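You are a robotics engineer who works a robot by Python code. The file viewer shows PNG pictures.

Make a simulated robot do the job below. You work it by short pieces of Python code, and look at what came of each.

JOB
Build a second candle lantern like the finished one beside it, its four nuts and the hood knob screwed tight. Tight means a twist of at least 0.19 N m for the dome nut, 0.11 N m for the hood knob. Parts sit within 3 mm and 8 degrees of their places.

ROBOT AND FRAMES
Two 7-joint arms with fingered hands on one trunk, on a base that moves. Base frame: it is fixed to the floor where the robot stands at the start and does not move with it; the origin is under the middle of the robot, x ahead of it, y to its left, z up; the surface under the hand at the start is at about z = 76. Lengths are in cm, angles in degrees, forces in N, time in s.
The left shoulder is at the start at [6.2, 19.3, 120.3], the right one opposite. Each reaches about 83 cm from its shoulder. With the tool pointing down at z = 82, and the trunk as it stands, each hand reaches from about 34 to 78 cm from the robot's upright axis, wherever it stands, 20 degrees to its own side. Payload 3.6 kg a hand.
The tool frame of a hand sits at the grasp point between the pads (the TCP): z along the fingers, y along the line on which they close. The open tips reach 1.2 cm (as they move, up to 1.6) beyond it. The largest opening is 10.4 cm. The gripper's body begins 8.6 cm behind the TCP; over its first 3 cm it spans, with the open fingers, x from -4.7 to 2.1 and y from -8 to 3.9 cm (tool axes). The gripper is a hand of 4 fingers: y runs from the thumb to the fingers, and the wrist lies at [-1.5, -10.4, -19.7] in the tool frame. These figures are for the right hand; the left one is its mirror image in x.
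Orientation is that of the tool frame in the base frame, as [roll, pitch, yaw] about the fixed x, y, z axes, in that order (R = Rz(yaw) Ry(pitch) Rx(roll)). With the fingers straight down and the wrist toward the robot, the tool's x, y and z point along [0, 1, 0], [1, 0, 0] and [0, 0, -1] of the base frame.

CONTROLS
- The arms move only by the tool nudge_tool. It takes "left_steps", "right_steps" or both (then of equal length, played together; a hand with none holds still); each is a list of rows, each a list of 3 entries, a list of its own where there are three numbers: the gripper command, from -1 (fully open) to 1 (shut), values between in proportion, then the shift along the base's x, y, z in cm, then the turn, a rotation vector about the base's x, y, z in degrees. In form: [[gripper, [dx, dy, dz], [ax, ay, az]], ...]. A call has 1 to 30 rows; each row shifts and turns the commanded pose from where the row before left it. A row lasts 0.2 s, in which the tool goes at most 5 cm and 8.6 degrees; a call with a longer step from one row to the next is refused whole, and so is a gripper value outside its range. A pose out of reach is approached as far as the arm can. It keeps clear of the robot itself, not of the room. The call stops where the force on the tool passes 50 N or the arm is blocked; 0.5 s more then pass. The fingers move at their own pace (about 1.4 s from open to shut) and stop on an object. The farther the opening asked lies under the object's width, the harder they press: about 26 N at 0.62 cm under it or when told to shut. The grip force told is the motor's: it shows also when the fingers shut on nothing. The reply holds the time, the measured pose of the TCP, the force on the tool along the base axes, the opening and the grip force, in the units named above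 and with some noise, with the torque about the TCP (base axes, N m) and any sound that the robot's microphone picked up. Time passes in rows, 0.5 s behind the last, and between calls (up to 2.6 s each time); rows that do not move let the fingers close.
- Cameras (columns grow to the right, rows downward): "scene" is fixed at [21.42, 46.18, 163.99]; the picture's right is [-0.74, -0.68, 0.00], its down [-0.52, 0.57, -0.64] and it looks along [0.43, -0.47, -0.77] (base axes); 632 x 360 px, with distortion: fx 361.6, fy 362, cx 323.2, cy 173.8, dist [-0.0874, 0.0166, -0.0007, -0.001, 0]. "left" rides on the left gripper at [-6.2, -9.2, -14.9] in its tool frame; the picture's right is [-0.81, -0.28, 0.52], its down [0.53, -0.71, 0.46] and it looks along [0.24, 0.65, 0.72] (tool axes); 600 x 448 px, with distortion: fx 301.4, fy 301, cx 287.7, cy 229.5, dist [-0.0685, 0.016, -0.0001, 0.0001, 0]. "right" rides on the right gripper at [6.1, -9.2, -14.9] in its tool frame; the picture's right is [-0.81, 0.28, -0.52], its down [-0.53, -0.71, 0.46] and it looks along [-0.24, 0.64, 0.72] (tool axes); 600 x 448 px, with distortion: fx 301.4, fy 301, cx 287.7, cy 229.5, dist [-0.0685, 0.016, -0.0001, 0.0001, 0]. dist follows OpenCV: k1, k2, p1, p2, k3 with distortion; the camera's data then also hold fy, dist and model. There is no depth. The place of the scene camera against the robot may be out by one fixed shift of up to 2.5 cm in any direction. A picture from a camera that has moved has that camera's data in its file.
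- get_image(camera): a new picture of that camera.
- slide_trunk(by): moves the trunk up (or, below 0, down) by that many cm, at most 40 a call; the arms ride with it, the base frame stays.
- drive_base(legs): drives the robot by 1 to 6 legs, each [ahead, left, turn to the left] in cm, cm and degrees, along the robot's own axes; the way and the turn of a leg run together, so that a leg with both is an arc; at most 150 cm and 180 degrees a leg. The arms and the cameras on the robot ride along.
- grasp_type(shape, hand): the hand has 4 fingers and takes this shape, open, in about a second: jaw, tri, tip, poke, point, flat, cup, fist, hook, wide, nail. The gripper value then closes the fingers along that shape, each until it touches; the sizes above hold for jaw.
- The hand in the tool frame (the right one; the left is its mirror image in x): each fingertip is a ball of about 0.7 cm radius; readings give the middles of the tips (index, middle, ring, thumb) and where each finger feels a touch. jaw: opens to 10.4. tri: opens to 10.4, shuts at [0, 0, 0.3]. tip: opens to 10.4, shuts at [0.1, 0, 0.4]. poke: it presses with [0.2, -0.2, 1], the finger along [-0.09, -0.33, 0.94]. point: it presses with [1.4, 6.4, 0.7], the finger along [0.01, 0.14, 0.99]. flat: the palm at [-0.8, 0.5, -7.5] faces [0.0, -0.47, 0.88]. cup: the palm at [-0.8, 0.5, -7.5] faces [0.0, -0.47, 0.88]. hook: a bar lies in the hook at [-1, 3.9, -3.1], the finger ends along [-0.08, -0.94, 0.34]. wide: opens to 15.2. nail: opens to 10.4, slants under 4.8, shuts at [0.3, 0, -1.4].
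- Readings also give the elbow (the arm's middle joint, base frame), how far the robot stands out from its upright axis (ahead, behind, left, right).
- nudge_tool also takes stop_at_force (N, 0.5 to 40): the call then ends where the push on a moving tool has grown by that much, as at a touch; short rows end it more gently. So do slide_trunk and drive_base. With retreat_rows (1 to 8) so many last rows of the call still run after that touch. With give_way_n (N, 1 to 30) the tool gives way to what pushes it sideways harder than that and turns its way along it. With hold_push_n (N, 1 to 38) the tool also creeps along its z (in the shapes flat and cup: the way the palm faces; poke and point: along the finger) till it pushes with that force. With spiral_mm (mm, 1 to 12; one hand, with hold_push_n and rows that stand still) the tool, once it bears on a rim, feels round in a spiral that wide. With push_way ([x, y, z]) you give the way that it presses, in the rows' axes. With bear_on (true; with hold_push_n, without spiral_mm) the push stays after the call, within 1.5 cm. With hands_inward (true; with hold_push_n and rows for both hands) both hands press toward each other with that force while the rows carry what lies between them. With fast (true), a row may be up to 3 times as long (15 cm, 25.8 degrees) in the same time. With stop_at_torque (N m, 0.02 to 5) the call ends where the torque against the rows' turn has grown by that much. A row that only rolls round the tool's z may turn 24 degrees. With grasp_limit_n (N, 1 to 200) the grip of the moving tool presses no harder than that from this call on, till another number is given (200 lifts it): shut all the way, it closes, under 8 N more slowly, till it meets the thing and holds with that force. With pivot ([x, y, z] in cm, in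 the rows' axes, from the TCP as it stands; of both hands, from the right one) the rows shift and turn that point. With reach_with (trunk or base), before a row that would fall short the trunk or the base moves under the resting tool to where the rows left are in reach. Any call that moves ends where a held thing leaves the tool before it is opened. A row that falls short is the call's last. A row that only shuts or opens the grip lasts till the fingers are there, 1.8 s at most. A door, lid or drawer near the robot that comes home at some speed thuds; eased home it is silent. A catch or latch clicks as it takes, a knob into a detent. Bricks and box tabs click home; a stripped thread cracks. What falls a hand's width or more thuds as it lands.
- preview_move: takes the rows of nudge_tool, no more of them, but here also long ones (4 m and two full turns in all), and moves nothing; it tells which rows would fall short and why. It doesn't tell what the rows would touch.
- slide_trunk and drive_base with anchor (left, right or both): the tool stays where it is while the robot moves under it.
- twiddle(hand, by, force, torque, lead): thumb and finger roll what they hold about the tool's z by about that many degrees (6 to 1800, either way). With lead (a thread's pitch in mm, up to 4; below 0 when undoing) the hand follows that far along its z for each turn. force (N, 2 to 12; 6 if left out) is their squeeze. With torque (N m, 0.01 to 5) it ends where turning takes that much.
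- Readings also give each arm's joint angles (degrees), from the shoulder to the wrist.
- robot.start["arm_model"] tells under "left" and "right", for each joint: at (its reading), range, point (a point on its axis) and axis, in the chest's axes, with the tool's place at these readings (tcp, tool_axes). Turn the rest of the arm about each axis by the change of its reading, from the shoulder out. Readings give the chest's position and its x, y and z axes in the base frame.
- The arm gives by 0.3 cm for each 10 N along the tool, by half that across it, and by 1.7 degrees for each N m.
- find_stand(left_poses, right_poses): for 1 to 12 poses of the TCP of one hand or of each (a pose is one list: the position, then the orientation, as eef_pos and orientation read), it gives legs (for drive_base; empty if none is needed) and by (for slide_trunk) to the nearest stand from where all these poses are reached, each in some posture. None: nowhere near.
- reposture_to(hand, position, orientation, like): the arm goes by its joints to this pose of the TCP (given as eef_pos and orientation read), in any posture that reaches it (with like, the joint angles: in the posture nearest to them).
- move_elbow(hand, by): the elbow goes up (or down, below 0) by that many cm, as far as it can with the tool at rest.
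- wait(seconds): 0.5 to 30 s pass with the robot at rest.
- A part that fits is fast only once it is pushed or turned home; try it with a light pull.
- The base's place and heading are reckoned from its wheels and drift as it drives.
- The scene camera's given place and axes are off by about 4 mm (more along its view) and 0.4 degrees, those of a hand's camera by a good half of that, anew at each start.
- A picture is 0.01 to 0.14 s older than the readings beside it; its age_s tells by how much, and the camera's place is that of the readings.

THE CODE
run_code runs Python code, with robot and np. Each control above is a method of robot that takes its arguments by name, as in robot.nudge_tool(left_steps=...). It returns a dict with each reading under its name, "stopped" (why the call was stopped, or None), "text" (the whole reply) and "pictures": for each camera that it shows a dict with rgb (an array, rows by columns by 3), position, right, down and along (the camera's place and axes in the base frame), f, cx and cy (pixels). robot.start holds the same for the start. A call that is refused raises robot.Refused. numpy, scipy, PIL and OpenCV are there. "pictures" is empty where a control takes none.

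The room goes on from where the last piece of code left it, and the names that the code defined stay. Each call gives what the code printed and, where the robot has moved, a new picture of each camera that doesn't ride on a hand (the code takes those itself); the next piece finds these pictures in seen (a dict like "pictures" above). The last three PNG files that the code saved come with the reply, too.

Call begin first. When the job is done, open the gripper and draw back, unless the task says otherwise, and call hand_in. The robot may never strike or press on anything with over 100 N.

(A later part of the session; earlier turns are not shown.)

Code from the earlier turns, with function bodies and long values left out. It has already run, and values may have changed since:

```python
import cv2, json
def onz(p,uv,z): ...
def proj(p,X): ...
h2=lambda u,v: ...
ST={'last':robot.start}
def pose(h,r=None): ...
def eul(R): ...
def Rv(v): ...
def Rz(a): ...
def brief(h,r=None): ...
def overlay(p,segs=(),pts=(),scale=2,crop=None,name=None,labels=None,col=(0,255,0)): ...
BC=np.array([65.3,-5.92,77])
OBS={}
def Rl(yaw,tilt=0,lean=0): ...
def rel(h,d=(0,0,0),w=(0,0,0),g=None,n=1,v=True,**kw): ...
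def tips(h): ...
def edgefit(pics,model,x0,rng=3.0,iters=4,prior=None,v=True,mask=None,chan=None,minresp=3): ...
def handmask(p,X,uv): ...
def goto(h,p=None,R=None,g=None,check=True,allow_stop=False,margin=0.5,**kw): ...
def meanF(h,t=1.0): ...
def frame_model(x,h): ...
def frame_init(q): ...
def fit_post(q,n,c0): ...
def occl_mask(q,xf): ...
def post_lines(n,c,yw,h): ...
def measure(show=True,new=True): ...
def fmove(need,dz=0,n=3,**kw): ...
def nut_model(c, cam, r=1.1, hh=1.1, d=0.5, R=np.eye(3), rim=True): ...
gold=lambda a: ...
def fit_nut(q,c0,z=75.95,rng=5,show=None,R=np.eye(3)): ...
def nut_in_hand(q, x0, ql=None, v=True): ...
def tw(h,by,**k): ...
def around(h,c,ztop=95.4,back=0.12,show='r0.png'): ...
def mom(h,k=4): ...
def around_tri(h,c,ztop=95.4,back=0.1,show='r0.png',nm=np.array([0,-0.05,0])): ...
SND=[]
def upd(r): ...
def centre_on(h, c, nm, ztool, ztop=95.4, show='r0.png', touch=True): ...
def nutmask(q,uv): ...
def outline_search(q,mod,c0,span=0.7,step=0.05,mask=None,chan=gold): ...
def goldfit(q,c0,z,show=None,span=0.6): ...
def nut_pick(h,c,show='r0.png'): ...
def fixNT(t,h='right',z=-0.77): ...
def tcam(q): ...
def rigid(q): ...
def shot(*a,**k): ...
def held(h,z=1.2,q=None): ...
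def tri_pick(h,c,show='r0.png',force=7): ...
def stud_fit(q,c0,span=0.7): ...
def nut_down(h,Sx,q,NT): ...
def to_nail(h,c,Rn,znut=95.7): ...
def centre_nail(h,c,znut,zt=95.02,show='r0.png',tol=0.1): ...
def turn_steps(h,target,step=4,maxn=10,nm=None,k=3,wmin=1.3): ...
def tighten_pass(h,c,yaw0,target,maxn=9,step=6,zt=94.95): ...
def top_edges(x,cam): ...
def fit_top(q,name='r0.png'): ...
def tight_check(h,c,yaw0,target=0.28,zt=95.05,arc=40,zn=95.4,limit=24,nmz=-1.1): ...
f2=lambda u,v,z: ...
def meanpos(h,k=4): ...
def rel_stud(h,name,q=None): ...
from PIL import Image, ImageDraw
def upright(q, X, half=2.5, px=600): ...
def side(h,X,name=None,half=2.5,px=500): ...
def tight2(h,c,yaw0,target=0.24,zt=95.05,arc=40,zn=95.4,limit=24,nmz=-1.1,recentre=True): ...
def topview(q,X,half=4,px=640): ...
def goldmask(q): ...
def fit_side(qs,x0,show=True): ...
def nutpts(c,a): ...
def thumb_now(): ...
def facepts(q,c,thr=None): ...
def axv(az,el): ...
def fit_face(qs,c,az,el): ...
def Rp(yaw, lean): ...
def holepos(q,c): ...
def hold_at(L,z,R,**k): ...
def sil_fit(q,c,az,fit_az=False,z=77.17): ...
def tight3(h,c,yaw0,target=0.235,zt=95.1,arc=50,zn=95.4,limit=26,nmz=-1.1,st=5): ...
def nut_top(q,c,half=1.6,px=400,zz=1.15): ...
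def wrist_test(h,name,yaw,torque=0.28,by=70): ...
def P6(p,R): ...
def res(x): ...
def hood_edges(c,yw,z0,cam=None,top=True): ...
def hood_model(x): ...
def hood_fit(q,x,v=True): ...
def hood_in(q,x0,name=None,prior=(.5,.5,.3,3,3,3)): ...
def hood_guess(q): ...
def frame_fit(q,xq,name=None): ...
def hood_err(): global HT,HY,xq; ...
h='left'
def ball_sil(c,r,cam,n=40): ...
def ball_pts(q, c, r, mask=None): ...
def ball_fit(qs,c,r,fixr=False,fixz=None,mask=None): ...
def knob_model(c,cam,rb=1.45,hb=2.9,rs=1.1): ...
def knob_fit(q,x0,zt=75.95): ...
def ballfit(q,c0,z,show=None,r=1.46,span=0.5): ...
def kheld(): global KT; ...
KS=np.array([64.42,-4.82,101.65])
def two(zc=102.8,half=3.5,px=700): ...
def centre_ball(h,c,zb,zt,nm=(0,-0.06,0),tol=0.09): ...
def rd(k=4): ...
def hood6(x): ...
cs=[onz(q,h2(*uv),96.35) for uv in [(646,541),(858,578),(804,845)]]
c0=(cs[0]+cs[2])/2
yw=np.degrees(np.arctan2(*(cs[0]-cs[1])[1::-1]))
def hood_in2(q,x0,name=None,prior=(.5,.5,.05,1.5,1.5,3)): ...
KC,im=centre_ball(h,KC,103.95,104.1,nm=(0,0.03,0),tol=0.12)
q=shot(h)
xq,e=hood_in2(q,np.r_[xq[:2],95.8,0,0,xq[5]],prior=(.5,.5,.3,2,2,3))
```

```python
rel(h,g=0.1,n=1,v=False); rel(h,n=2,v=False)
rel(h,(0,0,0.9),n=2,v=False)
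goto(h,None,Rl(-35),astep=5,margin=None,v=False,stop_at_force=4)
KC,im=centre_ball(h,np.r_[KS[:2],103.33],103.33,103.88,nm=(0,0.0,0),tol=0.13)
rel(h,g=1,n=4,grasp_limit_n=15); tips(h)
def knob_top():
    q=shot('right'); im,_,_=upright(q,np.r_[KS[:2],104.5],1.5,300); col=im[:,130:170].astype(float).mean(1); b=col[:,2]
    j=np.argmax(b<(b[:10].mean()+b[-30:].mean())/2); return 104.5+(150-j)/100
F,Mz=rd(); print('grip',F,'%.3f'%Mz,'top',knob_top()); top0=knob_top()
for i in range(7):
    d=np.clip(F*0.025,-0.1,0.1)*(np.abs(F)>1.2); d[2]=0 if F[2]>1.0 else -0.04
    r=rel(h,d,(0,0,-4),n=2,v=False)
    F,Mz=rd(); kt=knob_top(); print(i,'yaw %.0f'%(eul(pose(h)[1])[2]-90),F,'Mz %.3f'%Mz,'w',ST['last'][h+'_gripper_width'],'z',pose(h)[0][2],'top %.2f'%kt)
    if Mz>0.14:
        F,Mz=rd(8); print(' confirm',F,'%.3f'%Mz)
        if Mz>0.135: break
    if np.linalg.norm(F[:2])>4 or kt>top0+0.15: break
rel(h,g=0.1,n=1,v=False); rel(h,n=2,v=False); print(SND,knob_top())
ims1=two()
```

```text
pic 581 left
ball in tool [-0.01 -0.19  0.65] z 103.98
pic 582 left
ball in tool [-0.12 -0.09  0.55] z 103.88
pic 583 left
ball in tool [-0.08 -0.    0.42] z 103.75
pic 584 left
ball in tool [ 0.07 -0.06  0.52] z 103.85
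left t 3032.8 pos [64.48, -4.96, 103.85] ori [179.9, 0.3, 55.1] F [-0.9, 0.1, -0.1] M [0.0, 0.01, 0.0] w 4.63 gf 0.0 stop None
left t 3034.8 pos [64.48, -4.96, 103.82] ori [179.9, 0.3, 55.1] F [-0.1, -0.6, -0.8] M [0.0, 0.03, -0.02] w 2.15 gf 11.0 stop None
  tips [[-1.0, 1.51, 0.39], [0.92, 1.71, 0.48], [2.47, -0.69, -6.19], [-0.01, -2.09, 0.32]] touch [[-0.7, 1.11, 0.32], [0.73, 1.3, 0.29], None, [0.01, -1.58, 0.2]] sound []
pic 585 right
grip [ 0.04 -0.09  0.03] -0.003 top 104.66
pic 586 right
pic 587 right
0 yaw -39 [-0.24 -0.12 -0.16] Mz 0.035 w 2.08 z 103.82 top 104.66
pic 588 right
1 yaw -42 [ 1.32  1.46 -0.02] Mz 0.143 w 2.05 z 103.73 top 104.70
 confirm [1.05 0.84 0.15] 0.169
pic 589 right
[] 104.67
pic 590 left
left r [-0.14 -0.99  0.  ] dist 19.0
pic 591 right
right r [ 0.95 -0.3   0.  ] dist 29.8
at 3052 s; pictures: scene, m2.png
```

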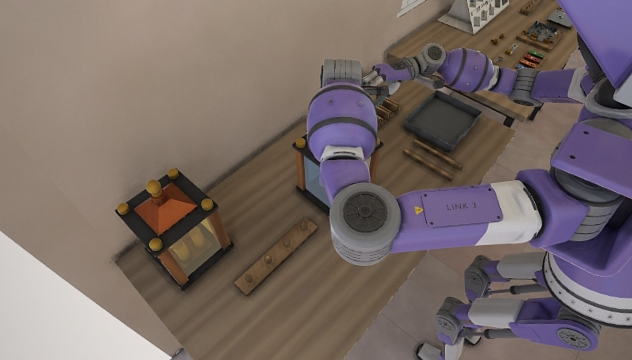

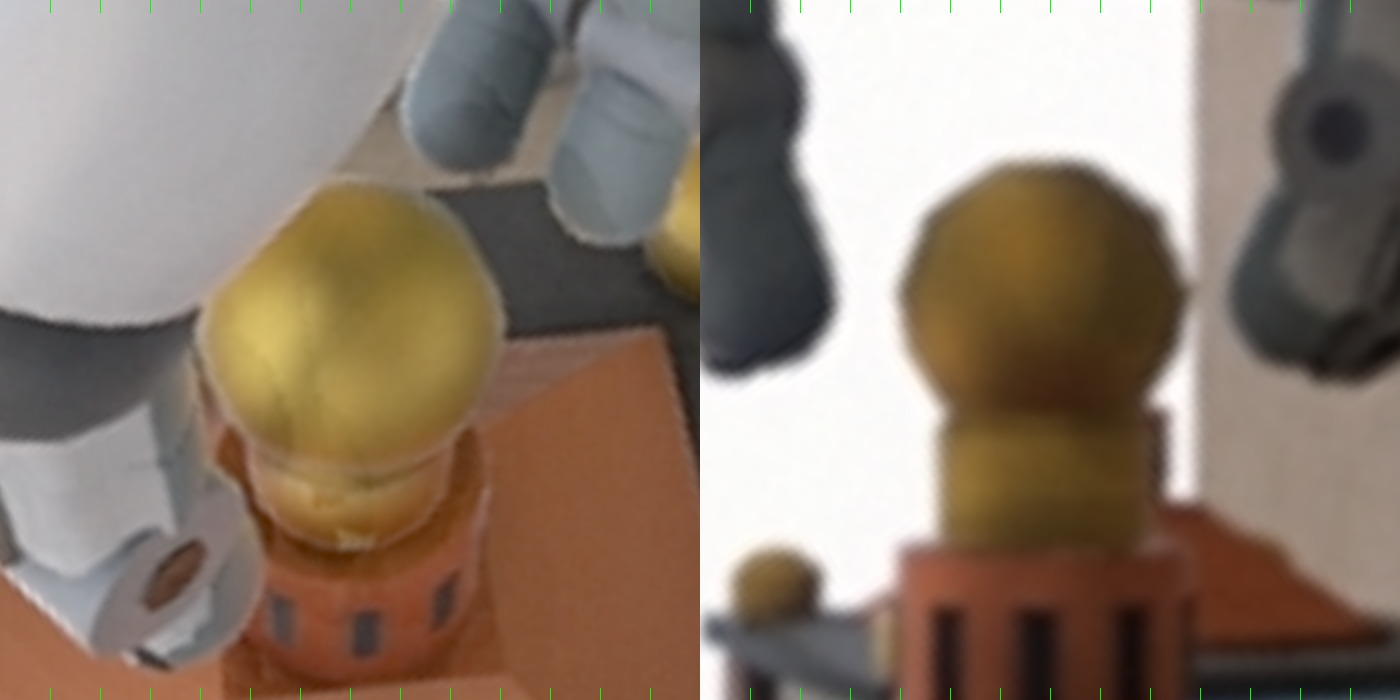

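```python
rel(h,g=-0.2,n=1,v=False); rel(h,(0,0,5.5),n=5,stop_at_force=4)
OBS['hoodtop']=(np.array([62.8,-6.4,95]),np.array([66,-3.2,104.8]))
goto(h,(67,2,110),Rl(-50),step=2)
q=shot(h); xq,e=hood_in2(q,np.r_[64.4,-4.8,95.6,0,0,-1],'a.png',prior=(.5,.5,.05,1,1,3))
goto(h,(64,13,106),Rl(-55,25),step=2.5)
goto(h,(64,14,98),Rl(-55,35),step=2.5,margin=1.0)
ql=shot('left'); qr=shot('right')
ims=[upright(ql,[64.4,-4.8,90],17,800)[0],upright(qr,[64.4,-4.8,90],17,800)[0]]
Image.fromarray(np.hstack(ims)).save('m2.png')
```

```text
left t 3055.3 pos [64.31, -5.03, 109.47] ori [179.7, 0.4, 47.4] F [0.1, -0.1, 0.0] M [-0.03, 0.02, 0.03] w 5.99 gf 0.0 stop None
left t 3057.1 pos [66.91, 2.19, 109.94] ori [-180.0, 0.0, 39.9] F [0.0, -0.3, -0.2] M [0.01, 0.01, 0.0] w 5.99 gf 0.1 stop None
pic 592 left
fit [64.247 -4.724 -0.821] n [121] med res 0.13
hood [64.24 -4.75 95.69 -1.16 -1.14 -1.74] err [0.01 0.03 0.92]
left t 3059.5 pos [64.09, 12.68, 105.87] ori [155.1, 0.0, 35.1] F [0.3, 0.0, -0.2] M [0.0, 0.0, -0.02] w 6.0 gf 0.1 stop None
left t 3061.2 pos [63.84, 14.19, 98.08] ori [144.9, -0.1, 35.0] F [-0.9, 0.8, 0.9] M [-0.01, -0.01, -0.02] w 6.0 gf 0.0 stop None
pic 593 left
pic 594 right
at 3062 s; pictures: scene, a.png, m2.png
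```

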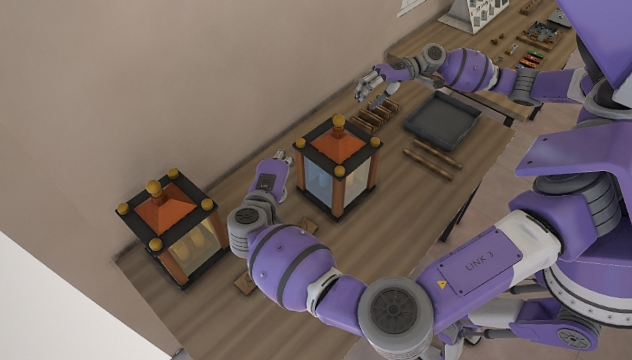

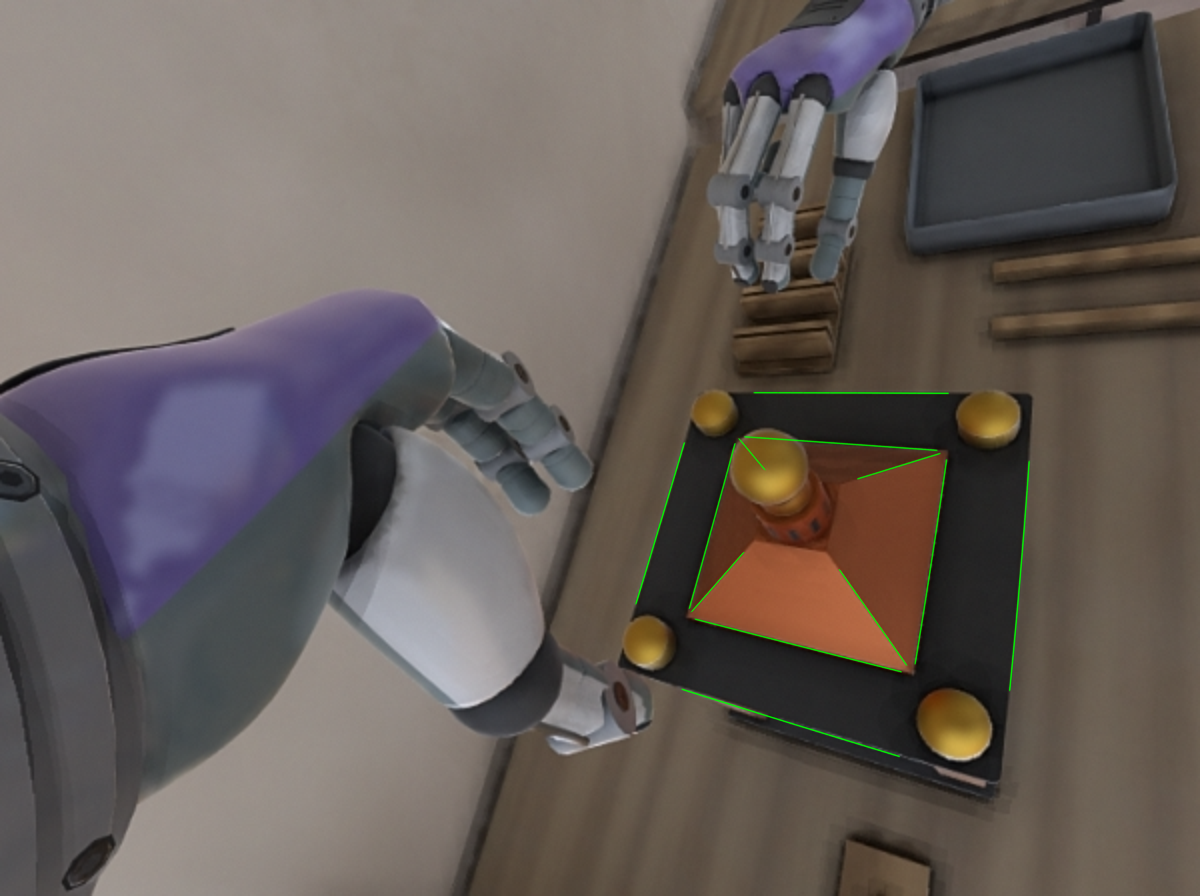

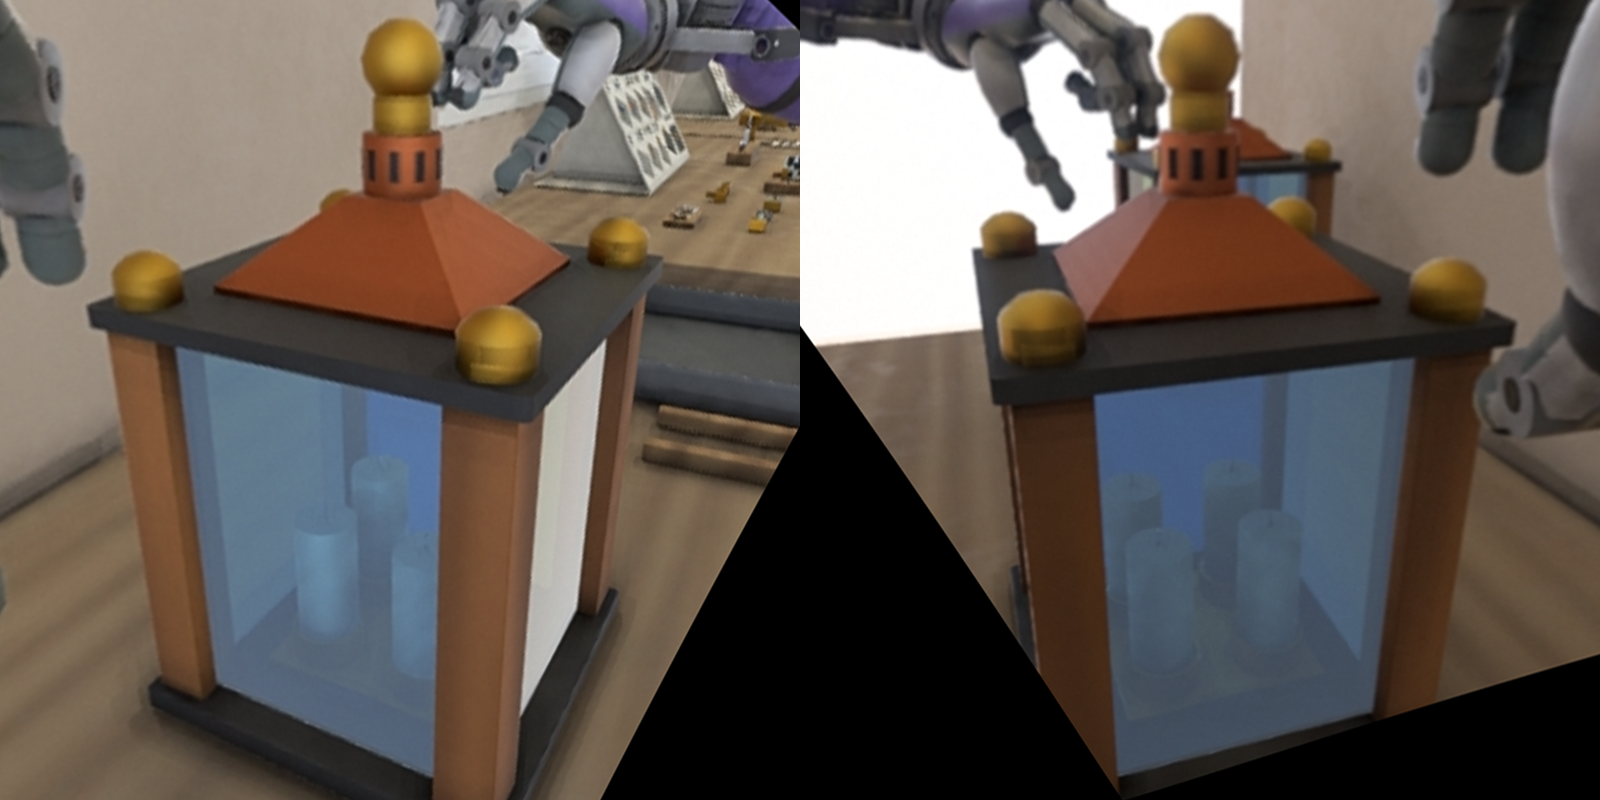

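```python
goto('left',(52,18,108),Rl(-30,15),step=3)
goto('right',(54,-26,108),Rl(35,15),step=3)
rel('left',g=-1,n=1,v=False); rel('right',g=-1,n=1,v=False)
r=upd(robot.drive_base(legs=[[-12,0,0]])); print(r['robot x, y, heading'],r['stopped'],r['stops so far'])
goto('left',(42,14,108),Rl(10,25),step=3)
ql=shot('left','a.png',2)
r=upd(robot.wait(seconds=2)); print(SND); brief('left'); brief('right')
s0=robot.start['pictures']['scene']['rgb']; s1=robot.get_image(camera='scene')['pictures']['scene']['rgb']
Image.fromarray(cv2.resize(np.vstack([s0[70:320,90:530],s1[70:320,90:530]]),None,fx=2.4,fy=2.4,interpolation=cv2.INTER_CUBIC)).save('m2.png')
```

```text
left t 3064.4 pos [52.14, 17.74, 108.03] ori [165.0, 0.0, 60.1] F [-0.3, -0.7, 0.5] M [0.05, -0.01, -0.02] w 6.0 gf 0.0 stop None
right t 3066.9 pos [53.96, -26.03, 107.84] ori [165.1, -0.1, 124.9] F [0.6, 0.0, -0.1] M [0.0, 0.02, -0.01] w 4.89 gf 0.1 stop None
[-2.24, -19.92, 0.9] None 1, the hardest at 62 N
left t 3082.2 pos [41.78, 14.1, 108.02] ori [154.9, -0.1, 99.9] F [0.8, -0.2, -0.1] M [-0.04, 0.01, -0.02] w 9.85 gf 0.0 stop None
pic 595 left
[]
left t 3085.4 pos [41.78, 14.1, 108.02] ori [154.9, -0.1, 99.9] F [0.3, -0.5, -0.6] M [0.0, 0.0, -0.02] w 9.85 gf 0.1 stop None
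right t 3085.4 pos [42.15, -26.06, 107.94] ori [165.0, -0.2, 125.1] F [-0.2, -0.6, -0.5] M [-0.03, 0.01, -0.01] w 9.71 gf 0.0 stop None
at 3086 s; pictures: scene, a.png, m2.png
```

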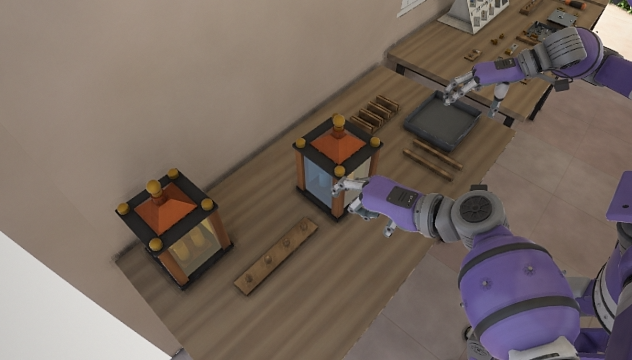

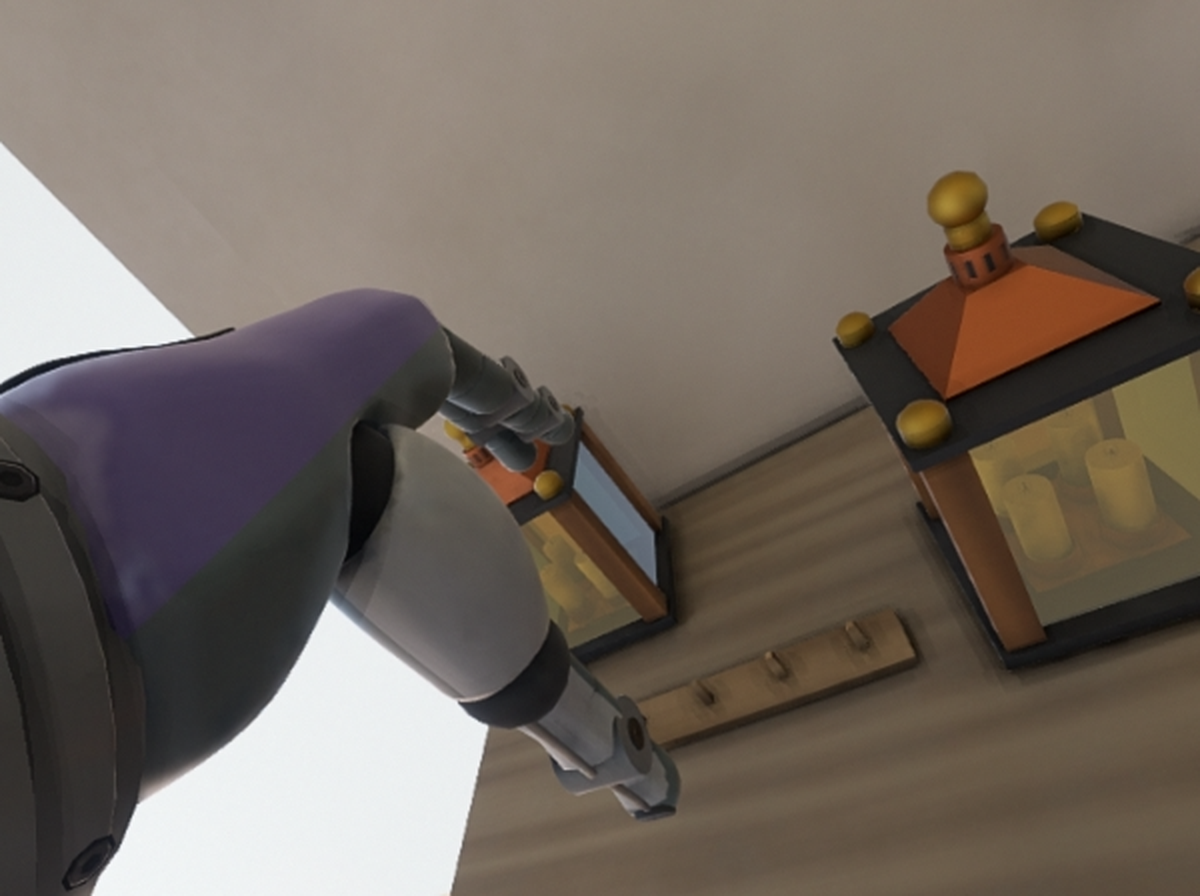

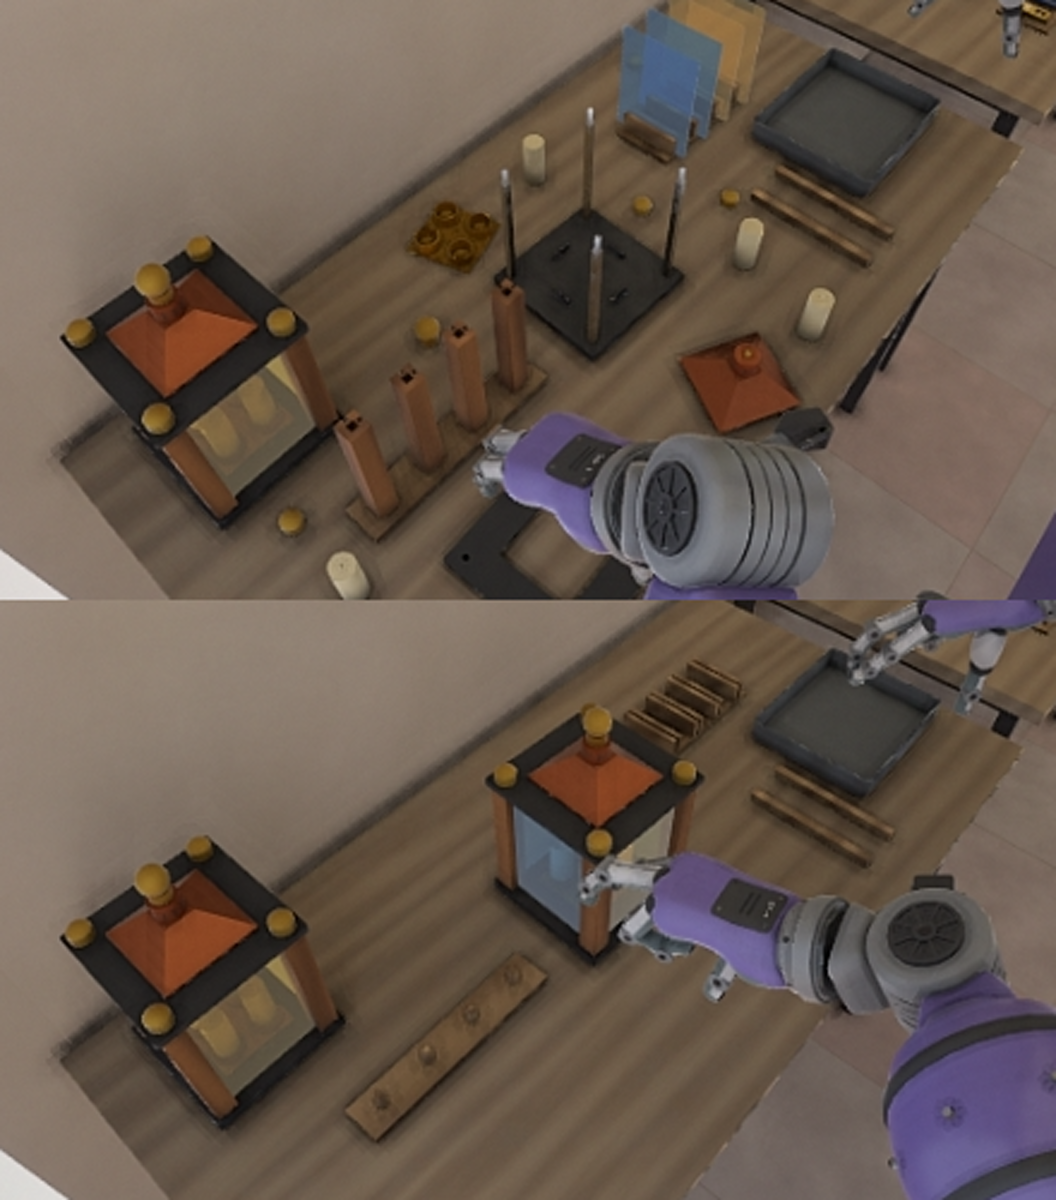

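Request:
hand_in()

```text
Handed in.
```

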